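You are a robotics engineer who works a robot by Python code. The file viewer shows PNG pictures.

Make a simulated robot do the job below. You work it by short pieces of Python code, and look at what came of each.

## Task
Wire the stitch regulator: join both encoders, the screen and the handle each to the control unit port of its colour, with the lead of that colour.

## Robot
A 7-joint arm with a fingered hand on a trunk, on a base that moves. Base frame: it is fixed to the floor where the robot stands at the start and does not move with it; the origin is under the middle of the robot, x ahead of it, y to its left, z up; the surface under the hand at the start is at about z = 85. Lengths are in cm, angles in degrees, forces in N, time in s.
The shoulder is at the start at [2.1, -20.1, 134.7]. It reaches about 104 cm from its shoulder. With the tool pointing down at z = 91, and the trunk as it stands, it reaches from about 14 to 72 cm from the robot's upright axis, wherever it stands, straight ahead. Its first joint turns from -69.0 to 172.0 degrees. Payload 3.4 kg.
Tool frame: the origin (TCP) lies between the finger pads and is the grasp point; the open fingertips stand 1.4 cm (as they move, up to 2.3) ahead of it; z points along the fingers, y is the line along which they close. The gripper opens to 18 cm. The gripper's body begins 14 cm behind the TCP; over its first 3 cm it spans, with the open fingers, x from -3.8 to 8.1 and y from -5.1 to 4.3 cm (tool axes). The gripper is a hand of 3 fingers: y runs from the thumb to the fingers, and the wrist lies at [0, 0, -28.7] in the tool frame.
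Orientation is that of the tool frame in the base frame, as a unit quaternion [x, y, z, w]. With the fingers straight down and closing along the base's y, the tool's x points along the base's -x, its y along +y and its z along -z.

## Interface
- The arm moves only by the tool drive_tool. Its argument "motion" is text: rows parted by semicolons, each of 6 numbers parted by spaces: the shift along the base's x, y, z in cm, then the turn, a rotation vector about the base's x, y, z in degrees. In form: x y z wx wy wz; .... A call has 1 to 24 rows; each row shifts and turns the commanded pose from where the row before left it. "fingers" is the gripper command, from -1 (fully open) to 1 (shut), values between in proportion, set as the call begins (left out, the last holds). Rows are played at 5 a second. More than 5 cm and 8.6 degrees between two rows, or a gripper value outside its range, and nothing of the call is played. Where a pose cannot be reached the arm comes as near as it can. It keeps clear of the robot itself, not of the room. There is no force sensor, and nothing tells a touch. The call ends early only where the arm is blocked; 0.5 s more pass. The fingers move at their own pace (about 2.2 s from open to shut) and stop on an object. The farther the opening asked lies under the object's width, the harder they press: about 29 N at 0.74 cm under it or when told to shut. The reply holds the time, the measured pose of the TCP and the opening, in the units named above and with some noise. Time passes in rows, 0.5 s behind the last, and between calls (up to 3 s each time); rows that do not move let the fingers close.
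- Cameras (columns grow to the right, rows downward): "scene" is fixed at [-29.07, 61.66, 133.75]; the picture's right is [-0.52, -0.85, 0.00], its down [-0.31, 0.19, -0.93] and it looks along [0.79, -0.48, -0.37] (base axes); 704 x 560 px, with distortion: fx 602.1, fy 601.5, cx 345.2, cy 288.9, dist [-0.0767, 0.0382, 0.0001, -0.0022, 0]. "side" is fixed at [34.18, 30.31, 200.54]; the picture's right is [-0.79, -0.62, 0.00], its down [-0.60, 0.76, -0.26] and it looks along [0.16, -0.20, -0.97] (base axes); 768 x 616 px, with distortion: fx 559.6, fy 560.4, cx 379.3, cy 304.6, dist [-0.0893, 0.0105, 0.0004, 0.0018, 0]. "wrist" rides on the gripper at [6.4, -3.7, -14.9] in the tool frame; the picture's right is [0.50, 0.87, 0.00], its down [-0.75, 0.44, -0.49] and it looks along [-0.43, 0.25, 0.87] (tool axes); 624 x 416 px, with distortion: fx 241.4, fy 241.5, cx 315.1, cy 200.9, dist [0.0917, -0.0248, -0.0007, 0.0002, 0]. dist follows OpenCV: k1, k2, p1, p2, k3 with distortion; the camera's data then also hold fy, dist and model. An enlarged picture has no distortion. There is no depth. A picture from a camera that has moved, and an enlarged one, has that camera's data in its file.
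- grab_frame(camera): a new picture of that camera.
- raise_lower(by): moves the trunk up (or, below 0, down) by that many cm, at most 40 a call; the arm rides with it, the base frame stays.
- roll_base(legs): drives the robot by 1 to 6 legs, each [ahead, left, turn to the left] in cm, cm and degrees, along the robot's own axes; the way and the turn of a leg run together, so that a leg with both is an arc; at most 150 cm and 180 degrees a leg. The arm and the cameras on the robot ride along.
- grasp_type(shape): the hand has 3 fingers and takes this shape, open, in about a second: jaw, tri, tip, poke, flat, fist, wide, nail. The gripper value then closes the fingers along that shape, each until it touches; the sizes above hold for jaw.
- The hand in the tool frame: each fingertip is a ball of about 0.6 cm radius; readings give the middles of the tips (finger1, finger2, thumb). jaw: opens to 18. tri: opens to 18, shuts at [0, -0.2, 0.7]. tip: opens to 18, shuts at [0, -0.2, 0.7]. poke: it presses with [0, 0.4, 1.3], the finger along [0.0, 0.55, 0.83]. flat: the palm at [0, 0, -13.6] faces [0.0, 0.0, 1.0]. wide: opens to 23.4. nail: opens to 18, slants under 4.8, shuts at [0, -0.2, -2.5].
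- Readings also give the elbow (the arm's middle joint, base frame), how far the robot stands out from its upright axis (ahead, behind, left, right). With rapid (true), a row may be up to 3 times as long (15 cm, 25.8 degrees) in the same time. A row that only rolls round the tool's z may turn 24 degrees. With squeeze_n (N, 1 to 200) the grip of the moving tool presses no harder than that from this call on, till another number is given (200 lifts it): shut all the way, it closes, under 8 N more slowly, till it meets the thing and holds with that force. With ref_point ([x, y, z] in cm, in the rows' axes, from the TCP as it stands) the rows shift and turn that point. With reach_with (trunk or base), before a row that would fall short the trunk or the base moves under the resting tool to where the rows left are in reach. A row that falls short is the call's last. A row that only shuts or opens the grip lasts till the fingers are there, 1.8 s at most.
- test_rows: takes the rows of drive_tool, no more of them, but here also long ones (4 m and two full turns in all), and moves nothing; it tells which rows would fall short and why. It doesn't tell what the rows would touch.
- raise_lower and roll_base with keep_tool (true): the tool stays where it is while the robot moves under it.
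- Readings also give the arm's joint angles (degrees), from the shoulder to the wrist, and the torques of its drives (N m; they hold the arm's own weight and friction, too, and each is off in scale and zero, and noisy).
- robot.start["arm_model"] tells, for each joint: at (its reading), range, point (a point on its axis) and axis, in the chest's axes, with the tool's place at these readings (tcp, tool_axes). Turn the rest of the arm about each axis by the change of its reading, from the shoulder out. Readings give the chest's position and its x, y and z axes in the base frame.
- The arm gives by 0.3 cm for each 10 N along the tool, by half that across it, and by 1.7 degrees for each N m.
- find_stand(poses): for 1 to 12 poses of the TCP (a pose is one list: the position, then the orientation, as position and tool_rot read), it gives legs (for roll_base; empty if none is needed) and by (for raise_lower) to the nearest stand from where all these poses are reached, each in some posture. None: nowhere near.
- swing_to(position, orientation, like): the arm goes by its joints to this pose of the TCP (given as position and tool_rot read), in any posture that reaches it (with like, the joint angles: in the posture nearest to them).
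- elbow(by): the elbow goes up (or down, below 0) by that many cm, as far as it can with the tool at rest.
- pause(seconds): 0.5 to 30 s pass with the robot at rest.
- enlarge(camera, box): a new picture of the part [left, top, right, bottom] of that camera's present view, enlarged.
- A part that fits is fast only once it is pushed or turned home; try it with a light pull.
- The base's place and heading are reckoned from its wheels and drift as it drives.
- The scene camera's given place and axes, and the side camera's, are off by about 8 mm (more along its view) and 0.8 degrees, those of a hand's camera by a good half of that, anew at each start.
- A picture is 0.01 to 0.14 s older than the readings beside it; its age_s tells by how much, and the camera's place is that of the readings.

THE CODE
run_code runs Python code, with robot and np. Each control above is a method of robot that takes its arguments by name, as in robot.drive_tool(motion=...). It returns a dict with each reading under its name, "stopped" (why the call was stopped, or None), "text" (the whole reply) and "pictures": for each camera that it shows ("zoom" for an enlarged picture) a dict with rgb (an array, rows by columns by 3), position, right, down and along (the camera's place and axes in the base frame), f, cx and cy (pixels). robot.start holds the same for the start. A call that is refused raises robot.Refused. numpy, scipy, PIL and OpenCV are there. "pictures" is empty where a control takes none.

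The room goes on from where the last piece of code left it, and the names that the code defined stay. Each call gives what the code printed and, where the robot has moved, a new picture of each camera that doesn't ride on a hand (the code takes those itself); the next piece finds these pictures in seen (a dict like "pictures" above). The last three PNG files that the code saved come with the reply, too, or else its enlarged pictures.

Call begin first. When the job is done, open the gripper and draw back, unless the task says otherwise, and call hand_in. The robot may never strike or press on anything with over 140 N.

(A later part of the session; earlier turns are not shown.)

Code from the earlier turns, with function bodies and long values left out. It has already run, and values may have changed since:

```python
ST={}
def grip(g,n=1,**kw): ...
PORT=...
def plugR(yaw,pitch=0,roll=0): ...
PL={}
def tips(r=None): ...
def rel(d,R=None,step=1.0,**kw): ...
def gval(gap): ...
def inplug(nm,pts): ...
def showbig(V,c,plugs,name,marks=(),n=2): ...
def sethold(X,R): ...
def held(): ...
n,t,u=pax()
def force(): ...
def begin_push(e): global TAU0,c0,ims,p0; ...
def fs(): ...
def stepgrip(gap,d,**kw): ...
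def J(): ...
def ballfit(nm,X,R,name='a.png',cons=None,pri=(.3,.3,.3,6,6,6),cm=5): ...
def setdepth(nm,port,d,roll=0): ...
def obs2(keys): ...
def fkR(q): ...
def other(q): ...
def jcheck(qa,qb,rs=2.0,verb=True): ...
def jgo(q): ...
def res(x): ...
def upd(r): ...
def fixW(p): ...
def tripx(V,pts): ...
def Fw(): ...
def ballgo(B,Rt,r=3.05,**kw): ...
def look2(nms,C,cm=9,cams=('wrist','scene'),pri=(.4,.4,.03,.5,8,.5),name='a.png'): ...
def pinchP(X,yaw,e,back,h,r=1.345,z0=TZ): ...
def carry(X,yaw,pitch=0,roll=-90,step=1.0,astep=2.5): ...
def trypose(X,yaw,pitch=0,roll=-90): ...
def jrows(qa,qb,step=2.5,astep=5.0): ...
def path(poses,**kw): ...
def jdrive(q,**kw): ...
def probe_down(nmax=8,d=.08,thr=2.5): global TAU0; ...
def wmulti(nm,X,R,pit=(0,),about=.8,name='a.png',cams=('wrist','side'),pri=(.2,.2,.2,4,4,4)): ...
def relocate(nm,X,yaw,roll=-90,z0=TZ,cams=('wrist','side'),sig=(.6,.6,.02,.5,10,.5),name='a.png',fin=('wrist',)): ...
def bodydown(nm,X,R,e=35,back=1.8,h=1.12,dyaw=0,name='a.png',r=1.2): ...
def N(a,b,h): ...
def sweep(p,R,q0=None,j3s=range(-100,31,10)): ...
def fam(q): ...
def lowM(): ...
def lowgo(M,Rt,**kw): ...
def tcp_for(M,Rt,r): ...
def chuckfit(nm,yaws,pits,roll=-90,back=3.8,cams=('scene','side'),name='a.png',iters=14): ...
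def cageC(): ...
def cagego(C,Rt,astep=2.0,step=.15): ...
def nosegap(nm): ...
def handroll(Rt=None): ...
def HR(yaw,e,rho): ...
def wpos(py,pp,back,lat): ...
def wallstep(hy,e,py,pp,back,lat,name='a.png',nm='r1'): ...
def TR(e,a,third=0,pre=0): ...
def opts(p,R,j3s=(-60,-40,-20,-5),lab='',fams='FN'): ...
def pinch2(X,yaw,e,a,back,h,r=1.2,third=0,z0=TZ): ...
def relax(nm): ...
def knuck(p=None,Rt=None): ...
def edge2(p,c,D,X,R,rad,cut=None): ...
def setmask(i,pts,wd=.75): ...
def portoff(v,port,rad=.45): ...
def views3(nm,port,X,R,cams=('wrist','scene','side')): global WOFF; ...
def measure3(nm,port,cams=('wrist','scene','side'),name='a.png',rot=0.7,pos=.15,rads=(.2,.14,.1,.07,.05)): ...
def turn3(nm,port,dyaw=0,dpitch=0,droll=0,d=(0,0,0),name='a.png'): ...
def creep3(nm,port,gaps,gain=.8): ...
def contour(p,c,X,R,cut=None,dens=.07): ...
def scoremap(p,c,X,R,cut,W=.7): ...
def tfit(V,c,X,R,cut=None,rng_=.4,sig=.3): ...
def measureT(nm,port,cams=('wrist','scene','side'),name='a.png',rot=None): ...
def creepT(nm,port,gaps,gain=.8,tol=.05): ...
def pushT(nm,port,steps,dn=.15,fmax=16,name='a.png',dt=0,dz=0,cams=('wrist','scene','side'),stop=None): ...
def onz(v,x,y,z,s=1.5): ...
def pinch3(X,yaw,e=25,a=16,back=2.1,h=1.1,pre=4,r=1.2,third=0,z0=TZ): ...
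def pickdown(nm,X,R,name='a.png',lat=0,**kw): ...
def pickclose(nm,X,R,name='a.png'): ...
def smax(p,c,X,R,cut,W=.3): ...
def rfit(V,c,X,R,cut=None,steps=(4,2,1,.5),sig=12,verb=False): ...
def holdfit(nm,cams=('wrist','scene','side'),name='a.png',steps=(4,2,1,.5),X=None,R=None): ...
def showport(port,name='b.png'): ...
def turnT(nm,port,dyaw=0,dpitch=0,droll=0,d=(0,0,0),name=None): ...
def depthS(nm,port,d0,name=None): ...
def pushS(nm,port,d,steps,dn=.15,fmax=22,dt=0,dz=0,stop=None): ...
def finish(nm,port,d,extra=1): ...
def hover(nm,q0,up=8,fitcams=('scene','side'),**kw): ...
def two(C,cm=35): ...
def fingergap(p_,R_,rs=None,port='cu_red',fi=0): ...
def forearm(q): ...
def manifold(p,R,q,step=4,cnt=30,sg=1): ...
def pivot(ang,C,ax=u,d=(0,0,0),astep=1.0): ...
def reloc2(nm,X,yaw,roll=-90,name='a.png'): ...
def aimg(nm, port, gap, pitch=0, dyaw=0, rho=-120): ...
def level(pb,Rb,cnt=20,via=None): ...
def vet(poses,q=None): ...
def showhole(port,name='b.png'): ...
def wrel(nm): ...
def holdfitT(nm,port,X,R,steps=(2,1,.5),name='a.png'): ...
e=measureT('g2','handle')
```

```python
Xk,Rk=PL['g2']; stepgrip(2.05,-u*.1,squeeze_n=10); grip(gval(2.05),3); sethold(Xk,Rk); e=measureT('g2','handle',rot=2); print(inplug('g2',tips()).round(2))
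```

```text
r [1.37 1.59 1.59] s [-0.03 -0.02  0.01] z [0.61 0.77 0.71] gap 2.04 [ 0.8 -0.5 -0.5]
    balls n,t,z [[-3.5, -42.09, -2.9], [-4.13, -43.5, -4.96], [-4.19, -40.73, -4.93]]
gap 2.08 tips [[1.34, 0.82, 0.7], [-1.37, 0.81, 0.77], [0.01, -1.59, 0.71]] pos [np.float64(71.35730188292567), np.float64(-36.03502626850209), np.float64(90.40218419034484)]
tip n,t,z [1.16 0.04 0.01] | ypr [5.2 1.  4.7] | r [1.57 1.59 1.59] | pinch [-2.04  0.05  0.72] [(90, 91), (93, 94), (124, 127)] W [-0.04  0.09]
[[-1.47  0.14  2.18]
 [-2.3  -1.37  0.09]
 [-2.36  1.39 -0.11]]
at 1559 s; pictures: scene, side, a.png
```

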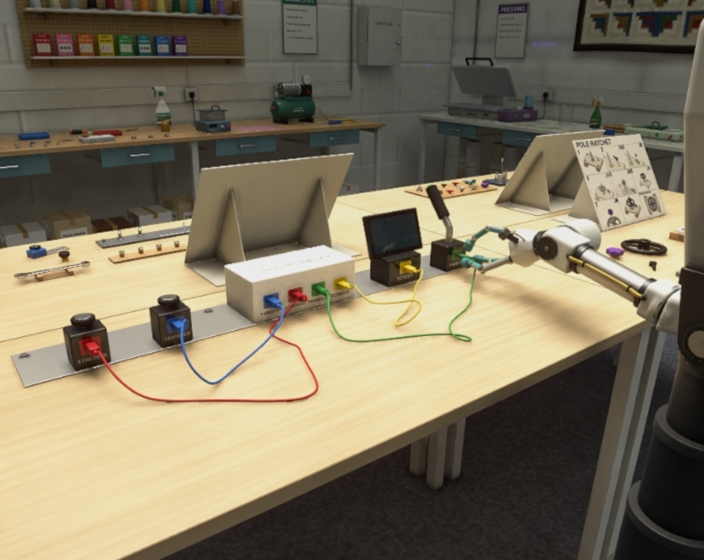

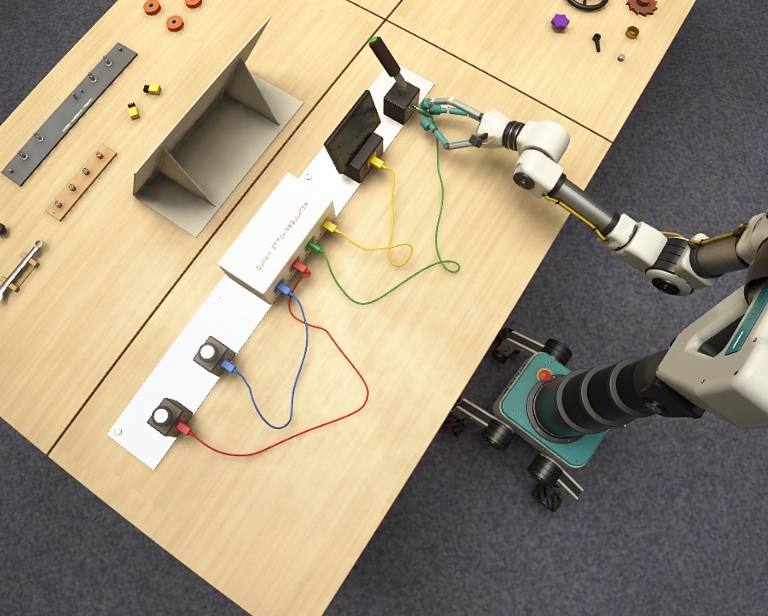

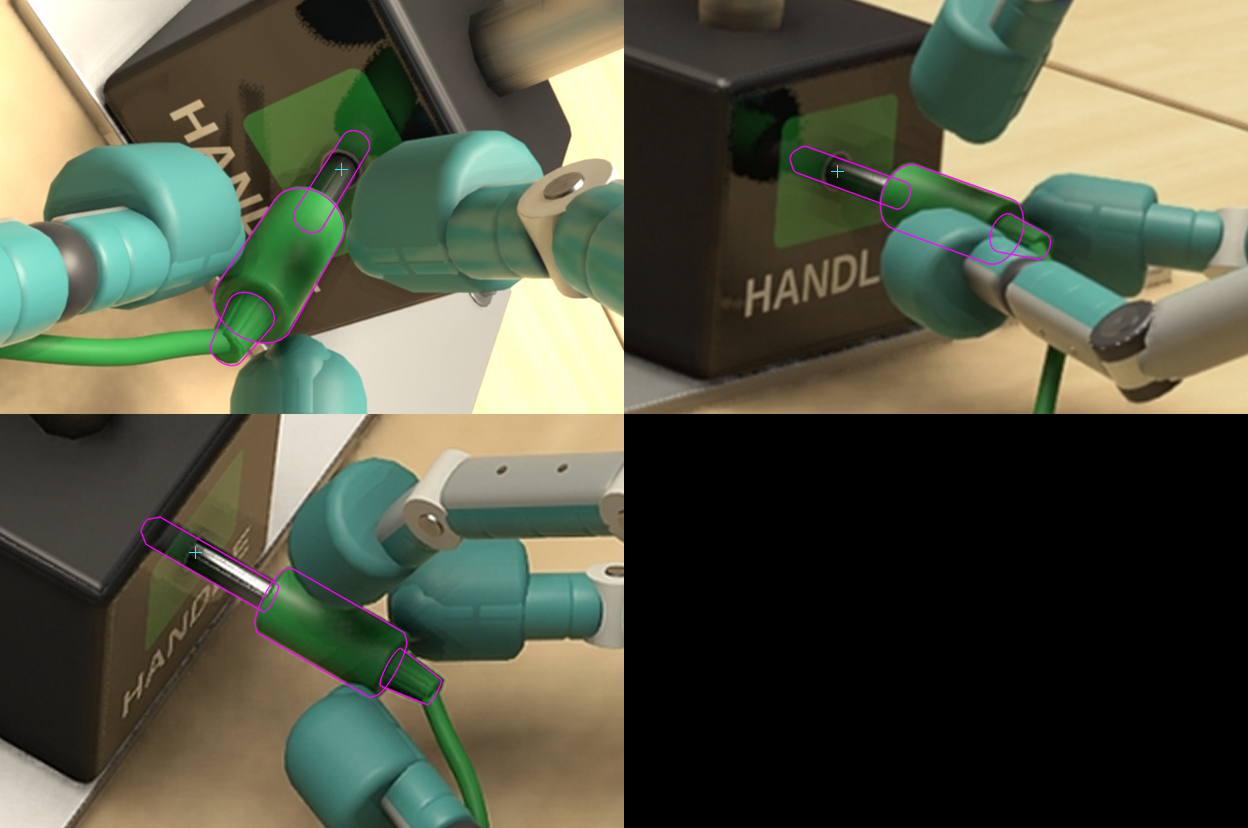

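```python
Xk,Rk=PL['g2']; Rk=plugR(5.2,1.0,0); pivot(-9,tips().mean(0),ax=t,d=-u*.5+n*.0,astep=1.5); sethold(Xk,Rk); e=measureT('g2','handle'); print(inplug('g2',tips()).round(2), force())
```

```text
tip n,t,z [ 1.18  0.04 -0.04] | ypr [5.2 1.  0. ] | r [1.57 1.59 1.59] | pinch [-2.13 -0.07  0.21] [(82, 83), (102, 103), (128, 131)] W [-0.13  0.12]
[[-1.79 -0.1   1.74]
 [-2.27 -1.44 -0.56]
 [-2.33  1.33 -0.55]] [-2.7 -0.  -0.7]
at 1561 s; pictures: scene, side, a.png
```

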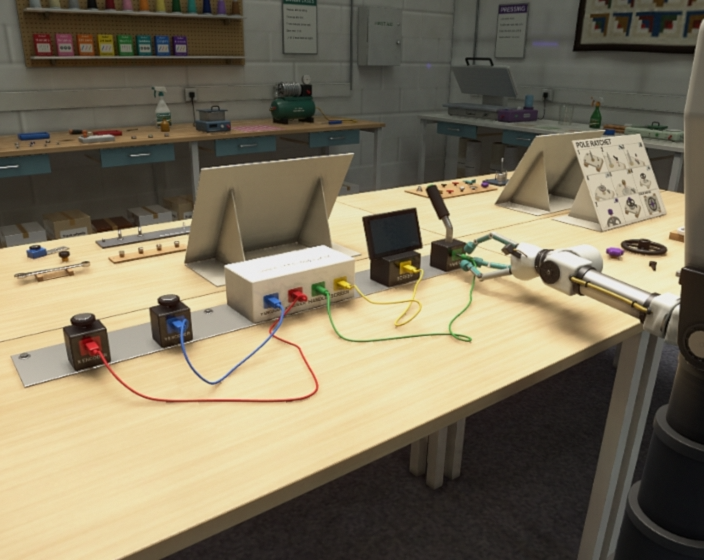

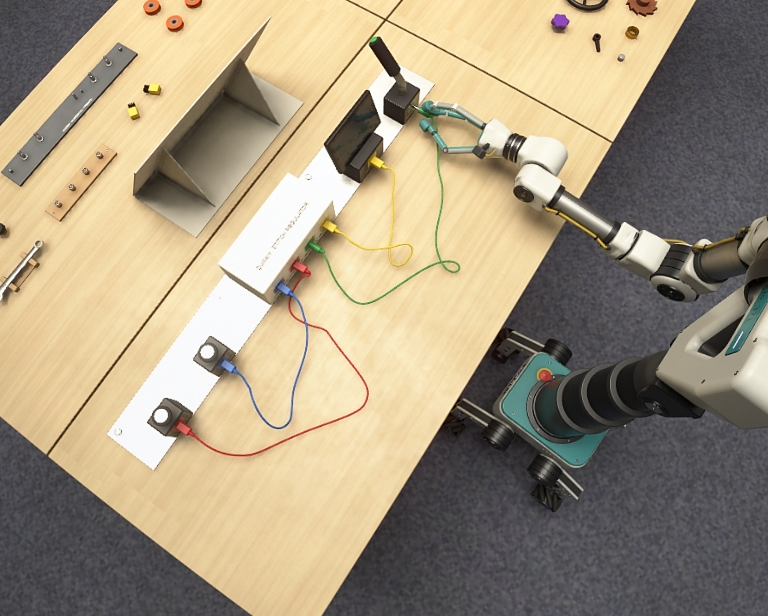

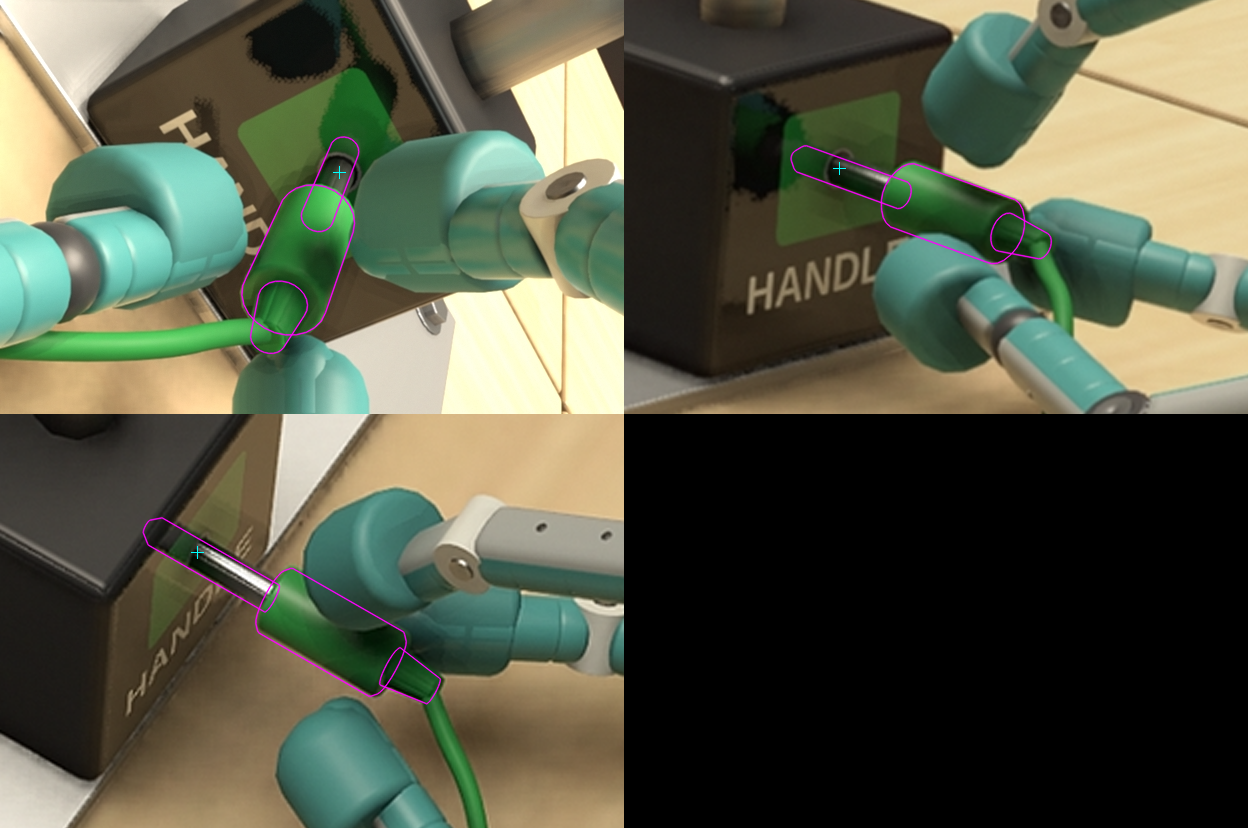

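```python
Xk,Rk=PL['g2']; rel(n*.1,step=.1); grip(gval(1.0),6,squeeze_n=5); grip(gval(.5),4,squeeze_n=12); sethold(Xk,plugR(5.2,.5,0)); e=measureT('g2','handle'); print(inplug('g2',tips()).round(2), force(), fs())
```

```text
gap 1.27 tips [[1.02, 0.61, 0.63], [-0.98, 0.59, 0.71], [0.04, -1.17, 0.64]] pos [np.float64(71.32730188292567), np.float64(-36.12502626850209), np.float64(89.48218419034484)]
gap 1.23 tips [[0.94, 0.61, 0.65], [-0.88, 0.45, 0.64], [0.02, -1.01, 0.64]] pos [np.float64(71.33730188292566), np.float64(-36.12502626850209), np.float64(89.49218419034484)]
tip n,t,z [ 1.16  0.04 -0.02] | ypr [5.2 0.5 0. ] | r [1.12 0.99 1.01] | pinch [-2.12 -0.08 -0.05] [(45, 45), (83, 83), (111, 115)] W [-0.06  0.12]
[[-1.88 -0.14  1.01]
 [-2.26 -0.91 -0.6 ]
 [-2.24  0.81 -0.55]] [-3.3  0.7 -0. ] r [1.12 0.99 1.01] s [0.06 0.05 0.02] z [0.65 0.64 0.64] gap 1.23
at 1565 s; pictures: scene, side, a.png
```

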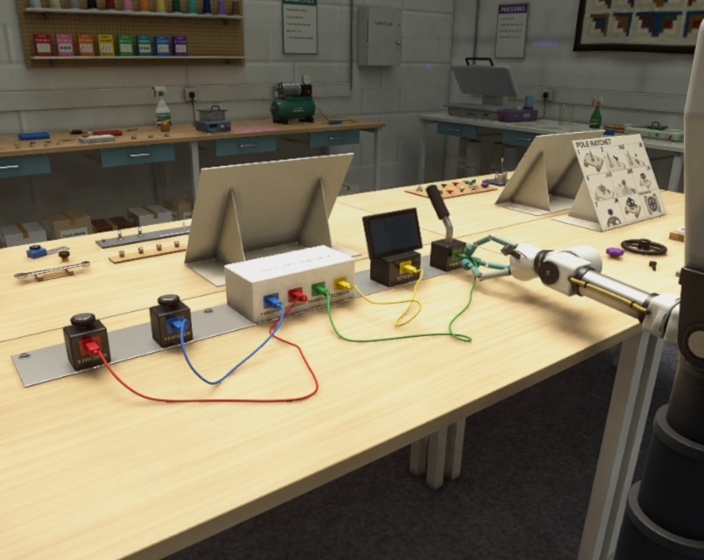

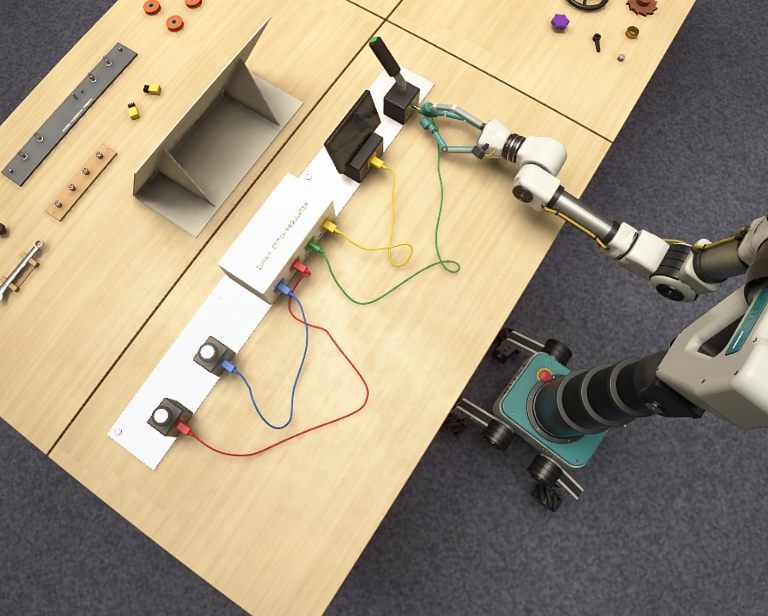

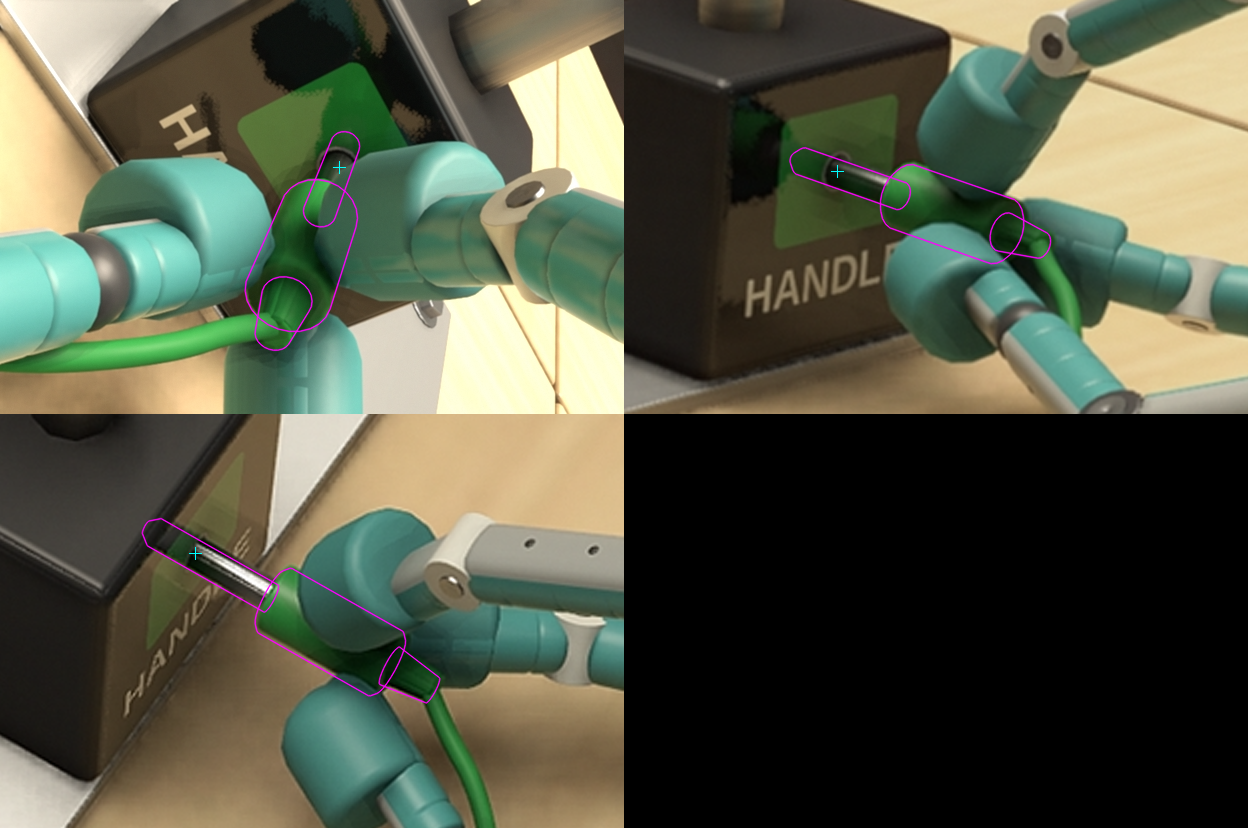

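```python
begin_push(e*[1,0,0]); e=pushT('g2','handle',7,dn=.2,fmax=19,stop=2.85)
```

```text
tip n,t,z [1.16 0.06 0.02] | ypr [5.1 0.5 0.1] | r [1.12 0.99 1.01] | pinch [-2.   -0.06  0.1 ] [(44, 44), (81, 82), (110, 114)] W [-0.17  0.13]
      cmd [1.36 0.   0.  ] moved [1.28 0.06 0.2 ] F [ 8.1 -0.7 -1.4]
tip n,t,z [ 1.25  0.06 -0.  ] | ypr [5.2 0.3 0.1] | r [1.12 0.99 1.01] | pinch [-1.95 -0.08  0.13] [(43, 44), (80, 80), (111, 115)] W [-0.11  0.17]
      cmd [1.56 0.   0.  ] moved [1.43 0.02 0.21] F [ 8.7 -0.8 -1.1]
tip n,t,z [1.59 0.01 0.03] | ypr [5.3 0.3 0.2] | r [1.12 0.99 1.01] | pinch [-2.15  0.02 -0.05] [(42, 43), (75, 76), (112, 113)] W [-0.09  0.18]
      cmd [1.76 0.   0.  ] moved [1.56 0.06 0.07] F [ 8.4 -0.3 -1. ]
tip n,t,z [1.8  0.07 0.02] | ypr [5.1 0.4 0.1] | r [1.12 0.99 1.01] | pinch [-2.05  0.07 -0.07] [(41, 42), (67, 68), (97, 101)] W [-0.11  0.11]
      cmd [1.96 0.   0.  ] moved [1.88 0.19 0.03] F [11.4 -0.5 -2.3]
tip n,t,z [ 1.82  0.08 -0.01] | ypr [5.2 0.3 0.2] | r [1.12 0.99 1.01] | pinch [-2.05  0.02  0.  ] [(41, 42), (69, 69), (97, 102)] W [-0.06  0.22]
      cmd [2.16 0.   0.  ] moved [1.89 0.14 0.08] F [11.8 -0.7 -1. ]
tip n,t,z [1.89 0.06 0.03] | ypr [5.1 0.4 0.1] | r [1.12 0.99 1.01] | pinch [-1.97  0.02  0.08] [(43, 43), (68, 69), (95, 100)] W [-0.12  0.24]
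      cmd [2.36 0.   0.  ] moved [2.04 0.13 0.19] F [14.  -0.9 -1.2]
tip n,t,z [ 2.02  0.08 -0.  ] | ypr [5.1 0.4 0.1] | r [1.12 0.99 1.2 ] | pinch [-1.9   0.05  0.03] [(40, 41), (64, 64), (91, 94)] W [0.01 0.19]
      cmd [2.56 0.   0.  ] moved [2.27 0.12 0.13] F [17.9 -1.1 -2. ]
at 1571 s; pictures: scene, side, a.png
```

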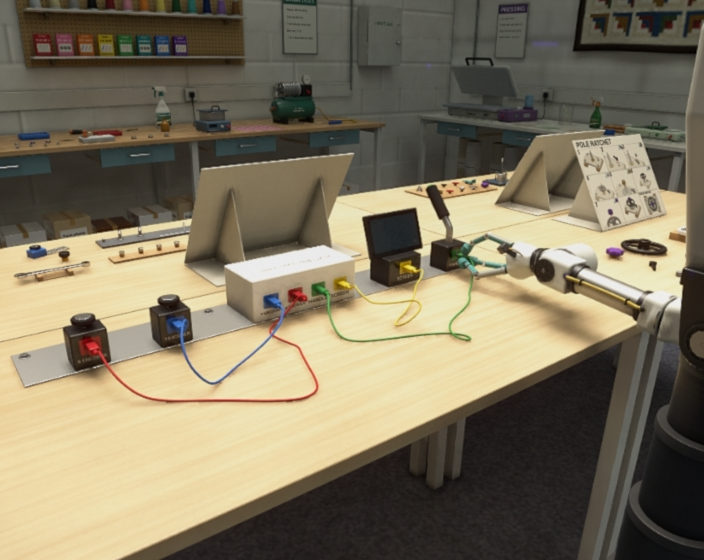

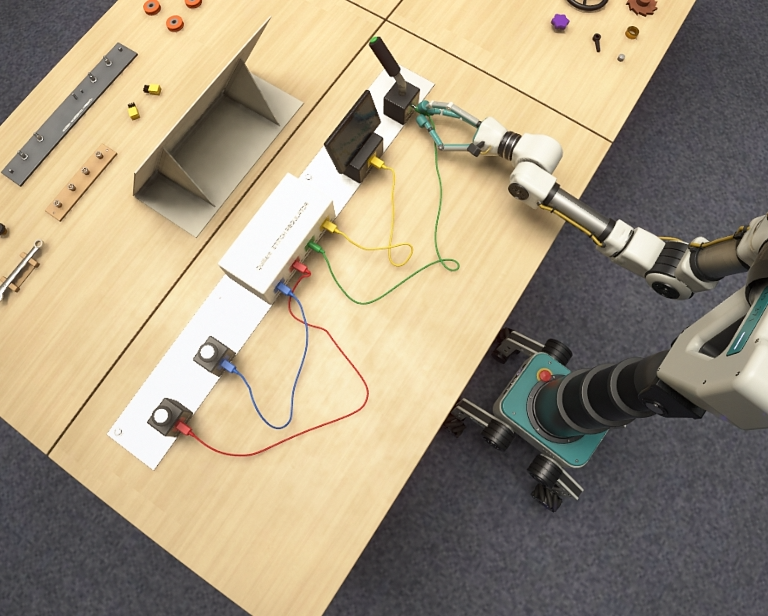

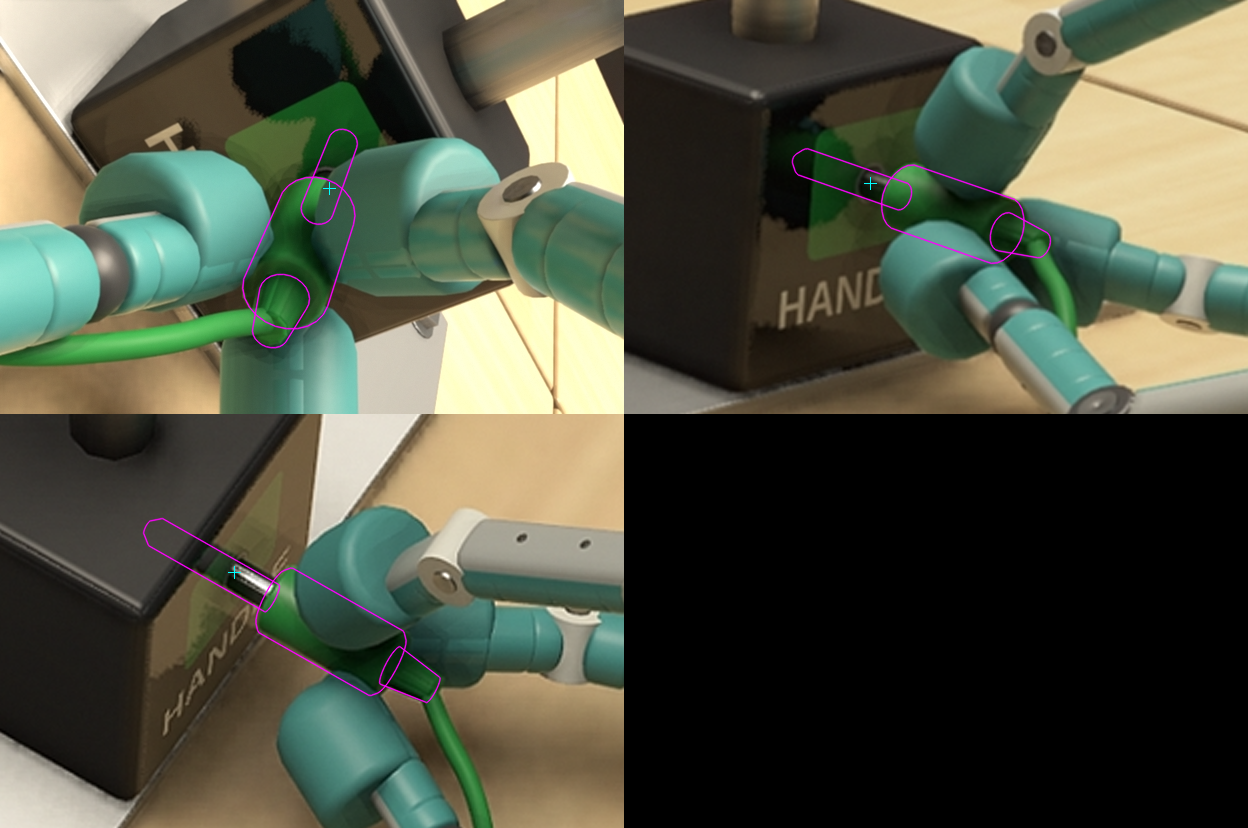

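```python
e=pushT('g2','handle',4,dn=.2,fmax=22,stop=2.85)
```

```text
tip n,t,z [2.03 0.09 0.02] | ypr [5.1 0.4 0.1] | r [1.12 0.99 1.2 ] | pinch [-1.87  0.03 -0.02] [(39, 40), (64, 66), (93, 95)] W [-0.04  0.23]
      cmd [2.76 0.   0.  ] moved [2.31 0.11 0.1 ] F [21.  -0.4 -2.2]
tip n,t,z [ 2.44 -0.03 -0.1 ] | ypr [5.2 0.3 0. ] | r [1.12 1.13 1.02] | pinch [-1.93  0.1   0.27] [(30, 39), (58, 60), (83, 84)] W [-0.04  0.23]
      cmd [2.96 0.   0.  ] moved [2.67 0.16 0.26] F [19.9 -0.7 -4. ]
tip n,t,z [ 2.62  0.07 -0.06] | ypr [5.2 0.3 0. ] | r [1.12 1.13 1.02] | pinch [-1.88  0.02  0.14] [(41, 42), (59, 60), (71, 74)] W [-0.04  0.23]
      cmd [3.16 0.   0.  ] moved [2.9  0.19 0.18] F [17.8  1.3 -2.9]
tip n,t,z [ 2.86  0.01 -0.07] | ypr [5.2 0.3 0. ] | r [1.12 1.13 1.02] | pinch [-1.96  0.05  0.12] [(40, 40), (55, 58), (74, 75)] W [-0.04  0.23]
      cmd [3.36 0.   0.  ] moved [3.06 0.15 0.14] F [19.2  1.2 -3.1]
at 1574 s; pictures: scene, side, a.png
```

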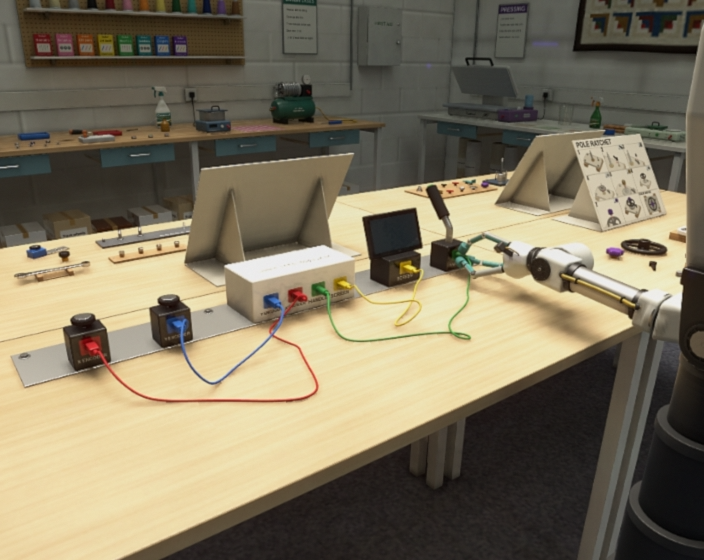

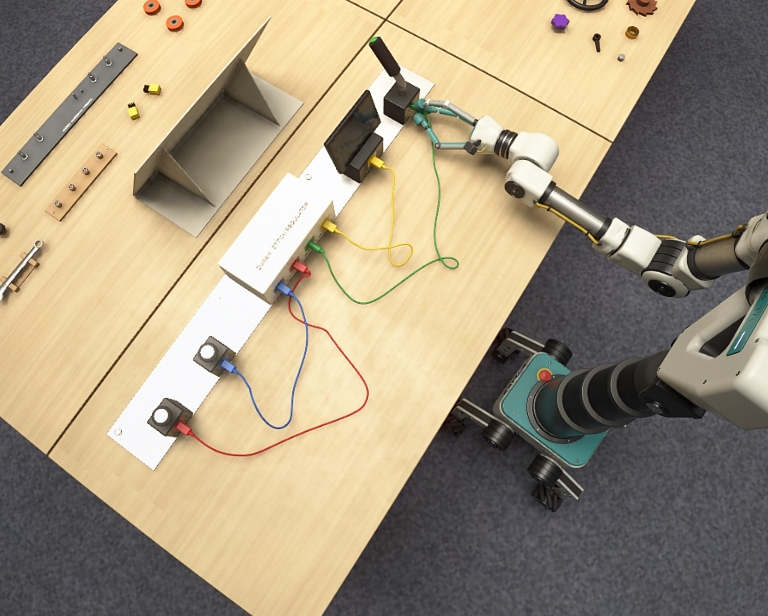

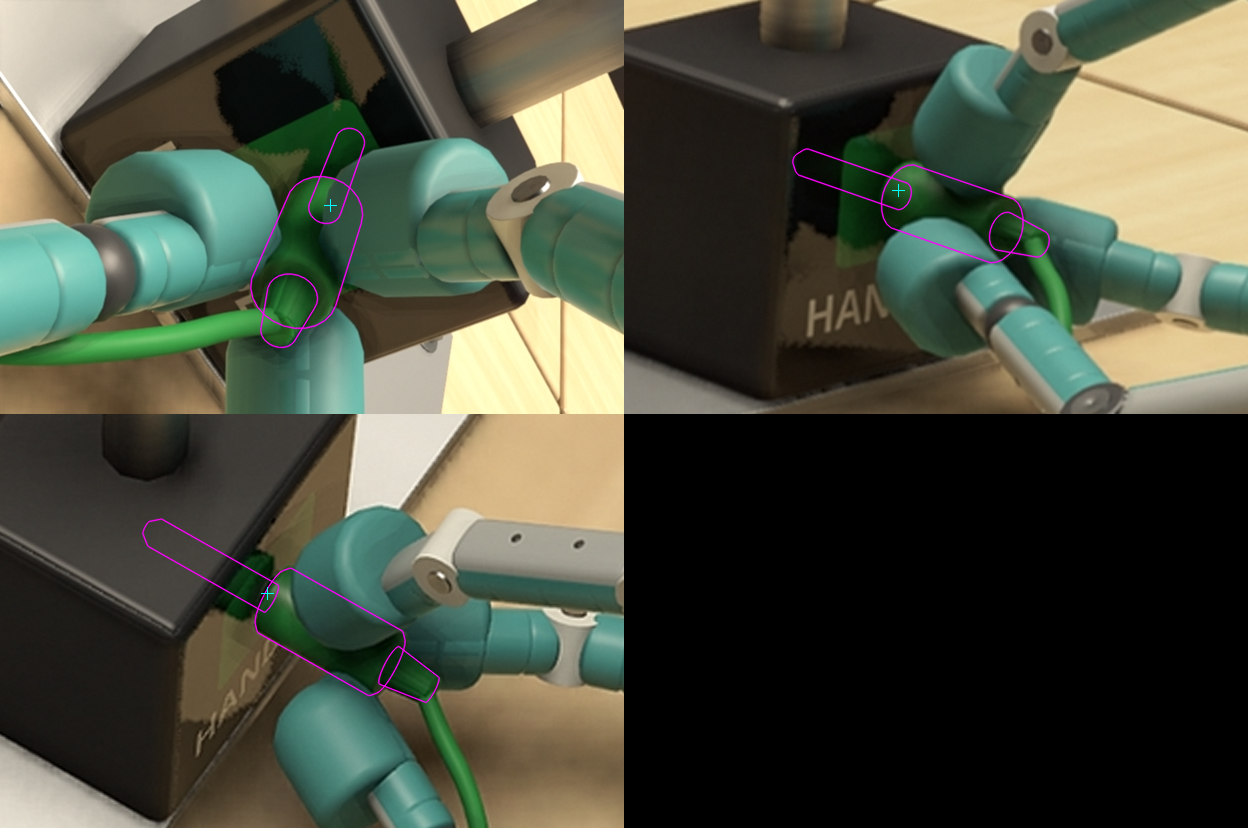

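```python
e=pushT('g2','handle',2,dn=.15,fmax=24)
```

```text
tip n,t,z [ 3.1  -0.01 -0.14] | ypr [5.2 0.3 0. ] | r [1.12 1.13 1.02] | pinch [-1.93  0.07  0.1 ] [(29, 29), (35, 36), (51, 54)] W [-0.04  0.23]
      cmd [3.51 0.   0.  ] moved [3.33 0.15 0.05] F [17.   1.2 -1.6]
tip n,t,z [ 3.05  0.02 -0.1 ] | ypr [5.2 0.3 0. ] | r [1.12 1.13 1.02] | pinch [-1.86  0.02  0.04] [(28, 28), (36, 36), (51, 55)] W [-0.04  0.23]
      cmd [3.66 0.   0.  ] moved [3.35 0.14 0.04] F [20.6  1.  -2.2]
at 1575 s; pictures: scene, side, a.png
```

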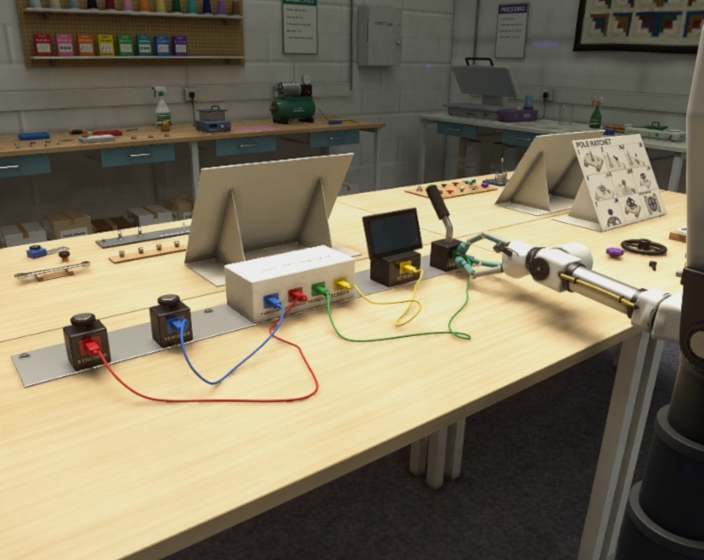

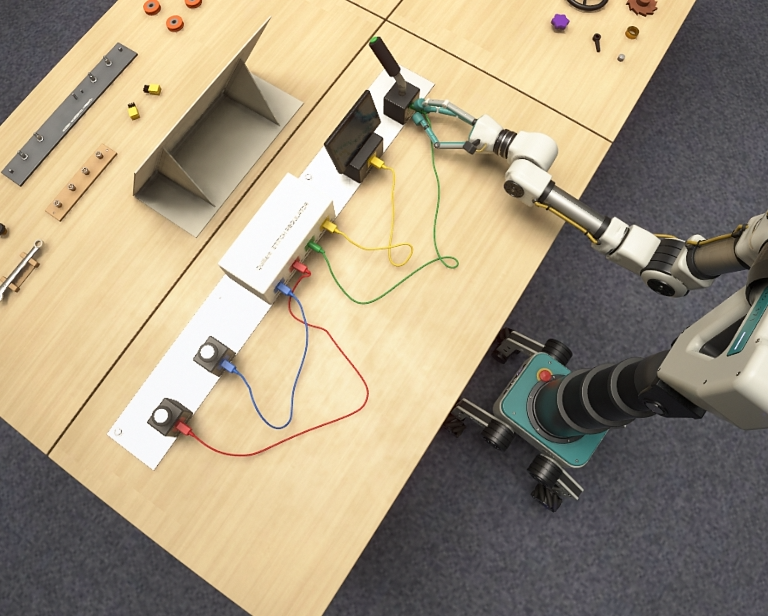

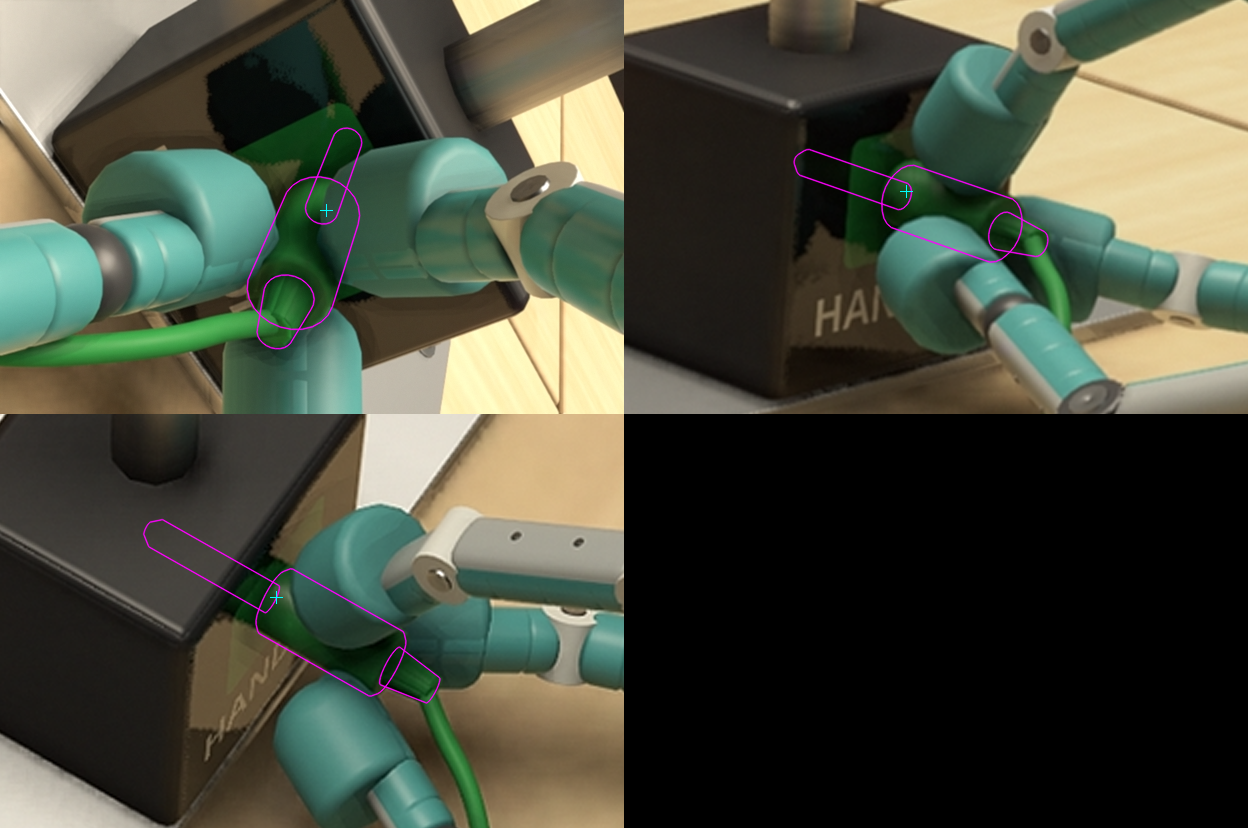

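```python
for i in range(5):
    e=pushT('g2','handle',1,dn=-.15,fmax=99,name=None)
    if force()[0]<-6: break
showbig(ST['V'],'g',[PL['g2']],'a.png',marks=[PORT['handle']])
```

```text
tip n,t,z [ 3.07  0.01 -0.09] | ypr [5.2 0.3 0. ] | r [1.12 1.13 1.02] | pinch [-1.88  0.05  0.04] [(37, 38), (42, 44), (55, 57)] W [-0.04  0.23]
      cmd [3.51 0.   0.  ] moved [3.35 0.15 0.05] F [18.3  1.4 -2.1]
tip n,t,z [ 3.04  0.   -0.08] | ypr [5.2 0.3 0. ] | r [1.12 1.13 1.02] | pinch [-1.88  0.05  0.04] [(37, 38), (43, 45), (55, 58)] W [-0.04  0.23]
      cmd [3.36 0.   0.  ] moved [3.32 0.14 0.06] F [14.8  0.8 -2. ]
tip n,t,z [ 3.02  0.03 -0.06] | ypr [5.2 0.3 0. ] | r [1.12 1.13 1.02] | pinch [-1.88  0.02  0.02] [(38, 39), (43, 44), (55, 59)] W [-0.04  0.23]
      cmd [3.21 0.   0.  ] moved [3.3  0.14 0.05] F [10.   0.3 -1.2]
tip n,t,z [3.02 0.08 0.03] | ypr [5.2 0.3 0.1] | r [1.12 1.13 1.02] | pinch [-1.96  0.02  0.12] [(27, 37), (52, 53), (66, 73)] W [-0.04  0.23]
      cmd [3.06 0.   0.  ] moved [3.22 0.19 0.24] F [ 7.1  0.4 -0.7]
tip n,t,z [ 2.94 -0.03 -0.09] | ypr [5.2 0.4 0. ] | r [1.12 1.13 1.02] | pinch [-1.91  0.15  0.27] [(38, 38), (40, 47), (55, 60)] W [-0.04  0.23]
      cmd [2.91 0.   0.  ] moved [3.19 0.21 0.26] F [1.5 2.7 0.4]
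at 1578 s; pictures: scene, side, a.png
```

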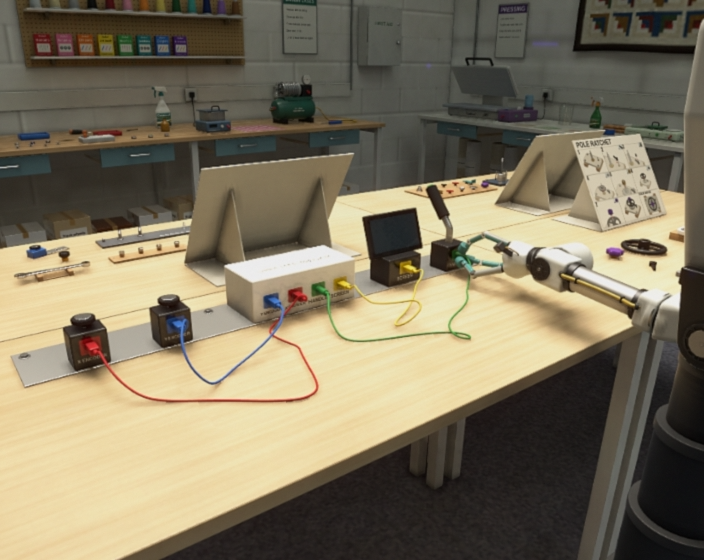

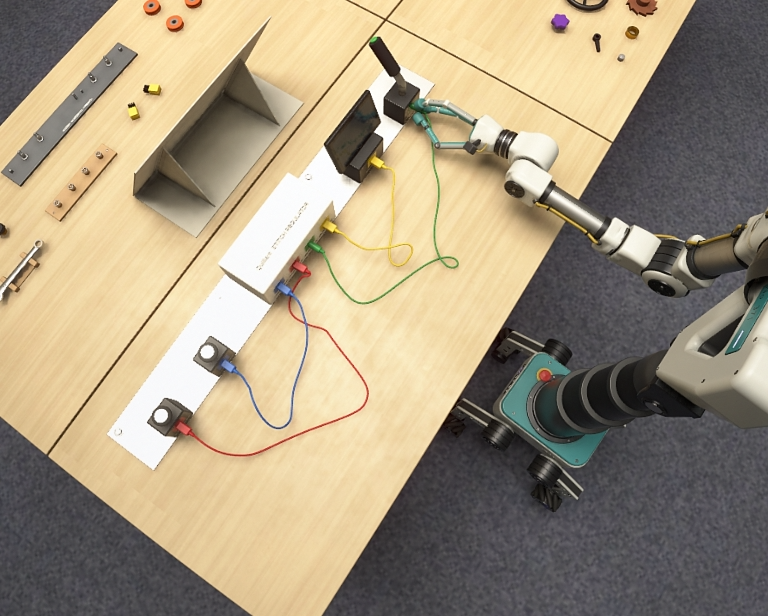

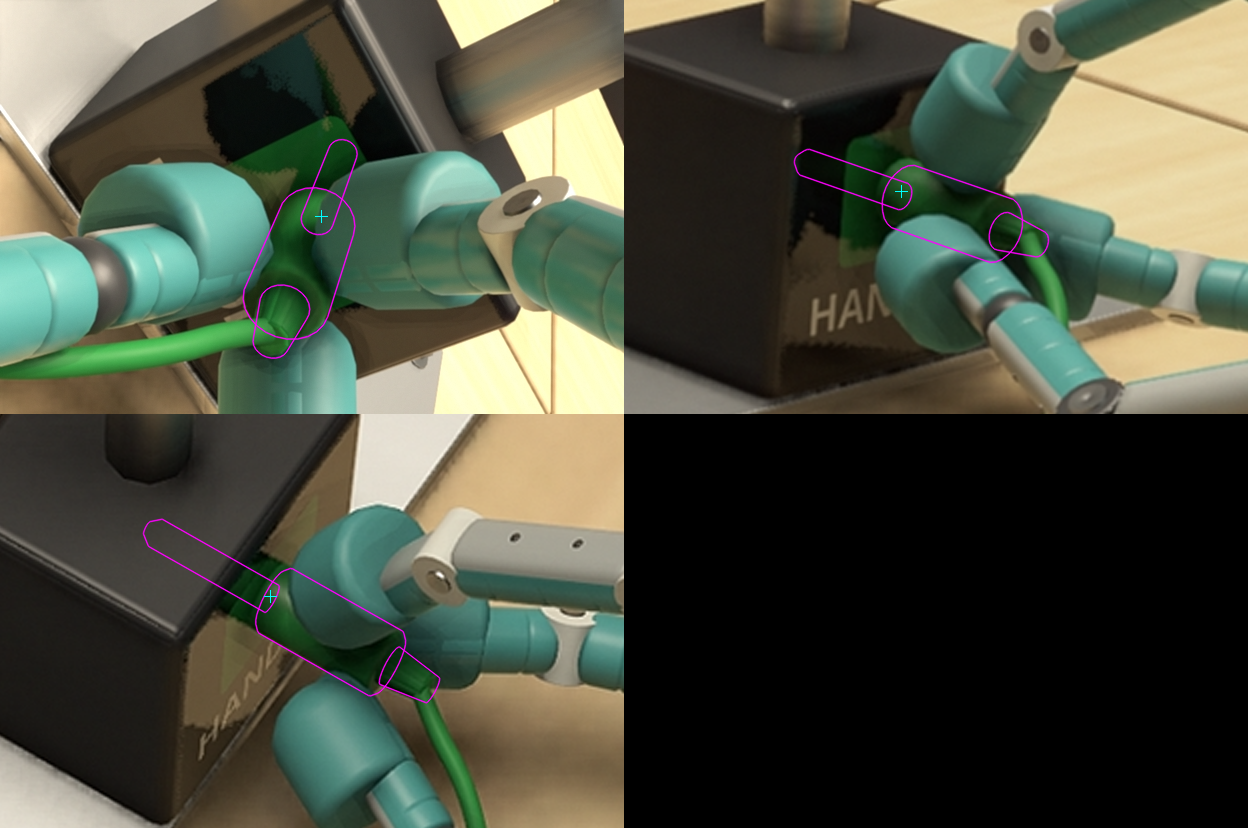

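```python
e=pushT('g2','handle',2,dn=-.12,fmax=99,name=None)
print('push back')
e=pushT('g2','handle',4,dn=.22,fmax=21,name=None)
print('unload')
e=pushT('g2','handle',2,dn=-.27,fmax=99)
```

```text
at [ 73.327 -35.705  89.562] err [ 0.511  0.267 -0.17 ] [-0.068 -0.199 -0.135] gap 1.37
tip n,t,z [ 3.05 -0.02 -0.01] | ypr [5.2 0.4 0. ] | r [1.12 1.13 1.02] | pinch [-2.03  0.17 -0.  ] [(36, 38), (51, 53), (66, 73)] W [-0.04  0.23]
      cmd [2.79 0.   0.  ] moved [3.18 0.24 0.07] F [-0.6  1.7  0.2]
at [ 73.277 -35.715  89.582] err [ 0.58   0.267 -0.15 ] [-0.014 -0.284 -0.193] gap 1.34
tip n,t,z [3.07 0.04 0.05] | ypr [5.1 0.5 0.1] | r [1.12 1.01 1.02] | pinch [-2.07  0.14 -0.03] [(40, 40), (47, 48), (59, 60)] W [-0.04  0.23]
      cmd [2.67 0.   0.  ] moved [3.12 0.24 0.09] F [-4.2  1.3  0.5]
push back
tip n,t,z [3.07 0.04 0.05] | ypr [5.1 0.5 0.1] | r [1.12 1.1  1.02] | pinch [-2.06  0.11 -0.03] [(18, 26), (36, 36), (54, 56)] W [-0.04  0.23]
      cmd [2.89 0.   0.  ] moved [3.17 0.23 0.1 ] F [ 4.1  1.6 -0.2]
tip n,t,z [3.08 0.04 0.04] | ypr [5.2 0.4 0.1] | r [1.12 1.02 1.02] | pinch [-1.99  0.14 -0.07] [(19, 27), (36, 37), (55, 57)] W [-0.04  0.23]
      cmd [3.11 0.   0.  ] moved [3.2  0.22 0.07] F [ 7.2  0.5 -1.3]
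tip n,t,z [ 3.18 -0.02  0.03] | ypr [ 5.2  0.3 -0.1] | r [1.12 1.12 1.02] | pinch [-2.1   0.2   0.12] [(20, 27), (35, 36), (53, 57)] W [-0.04  0.23]
      cmd [3.33 0.   0.  ] moved [3.21 0.26 0.24] F [13.   0.3 -0.7]
tip n,t,z [ 3.17 -0.05 -0.04] | ypr [5.3 0.3 0. ] | r [1.12 1.12 1.02] | pinch [-2.05  0.02  0.1 ] [(25, 27), (35, 35), (50, 53)] W [-0.04  0.23]
      cmd [3.55 0.   0.  ] moved [3.25 0.05 0.15] F [17.8  0.8 -0.9]
unload
tip n,t,z [3.12 0.04 0.06] | ypr [5.3 0.4 0.2] | r [1.12 1.12 1.02] | pinch [-2.03 -0.08 -0.  ] [(26, 26), (34, 35), (54, 55)] W [-0.04  0.23]
      cmd [3.28 0.   0.  ] moved [3.22 0.04 0.14] F [11.4  0.5 -0.7]
tip n,t,z [3.07 0.04 0.  ] | ypr [5.3 0.5 0.2] | r [1.12 1.12 1.02] | pinch [-1.97  0.05  0.12] [(25, 26), (35, 36), (53, 56)] W [-0.04  0.23]
      cmd [3.01 0.   0.  ] moved [3.22 0.16 0.2 ] F [ 4.6  1.1 -0.6]
at 1584 s; pictures: scene, side, a.png
```

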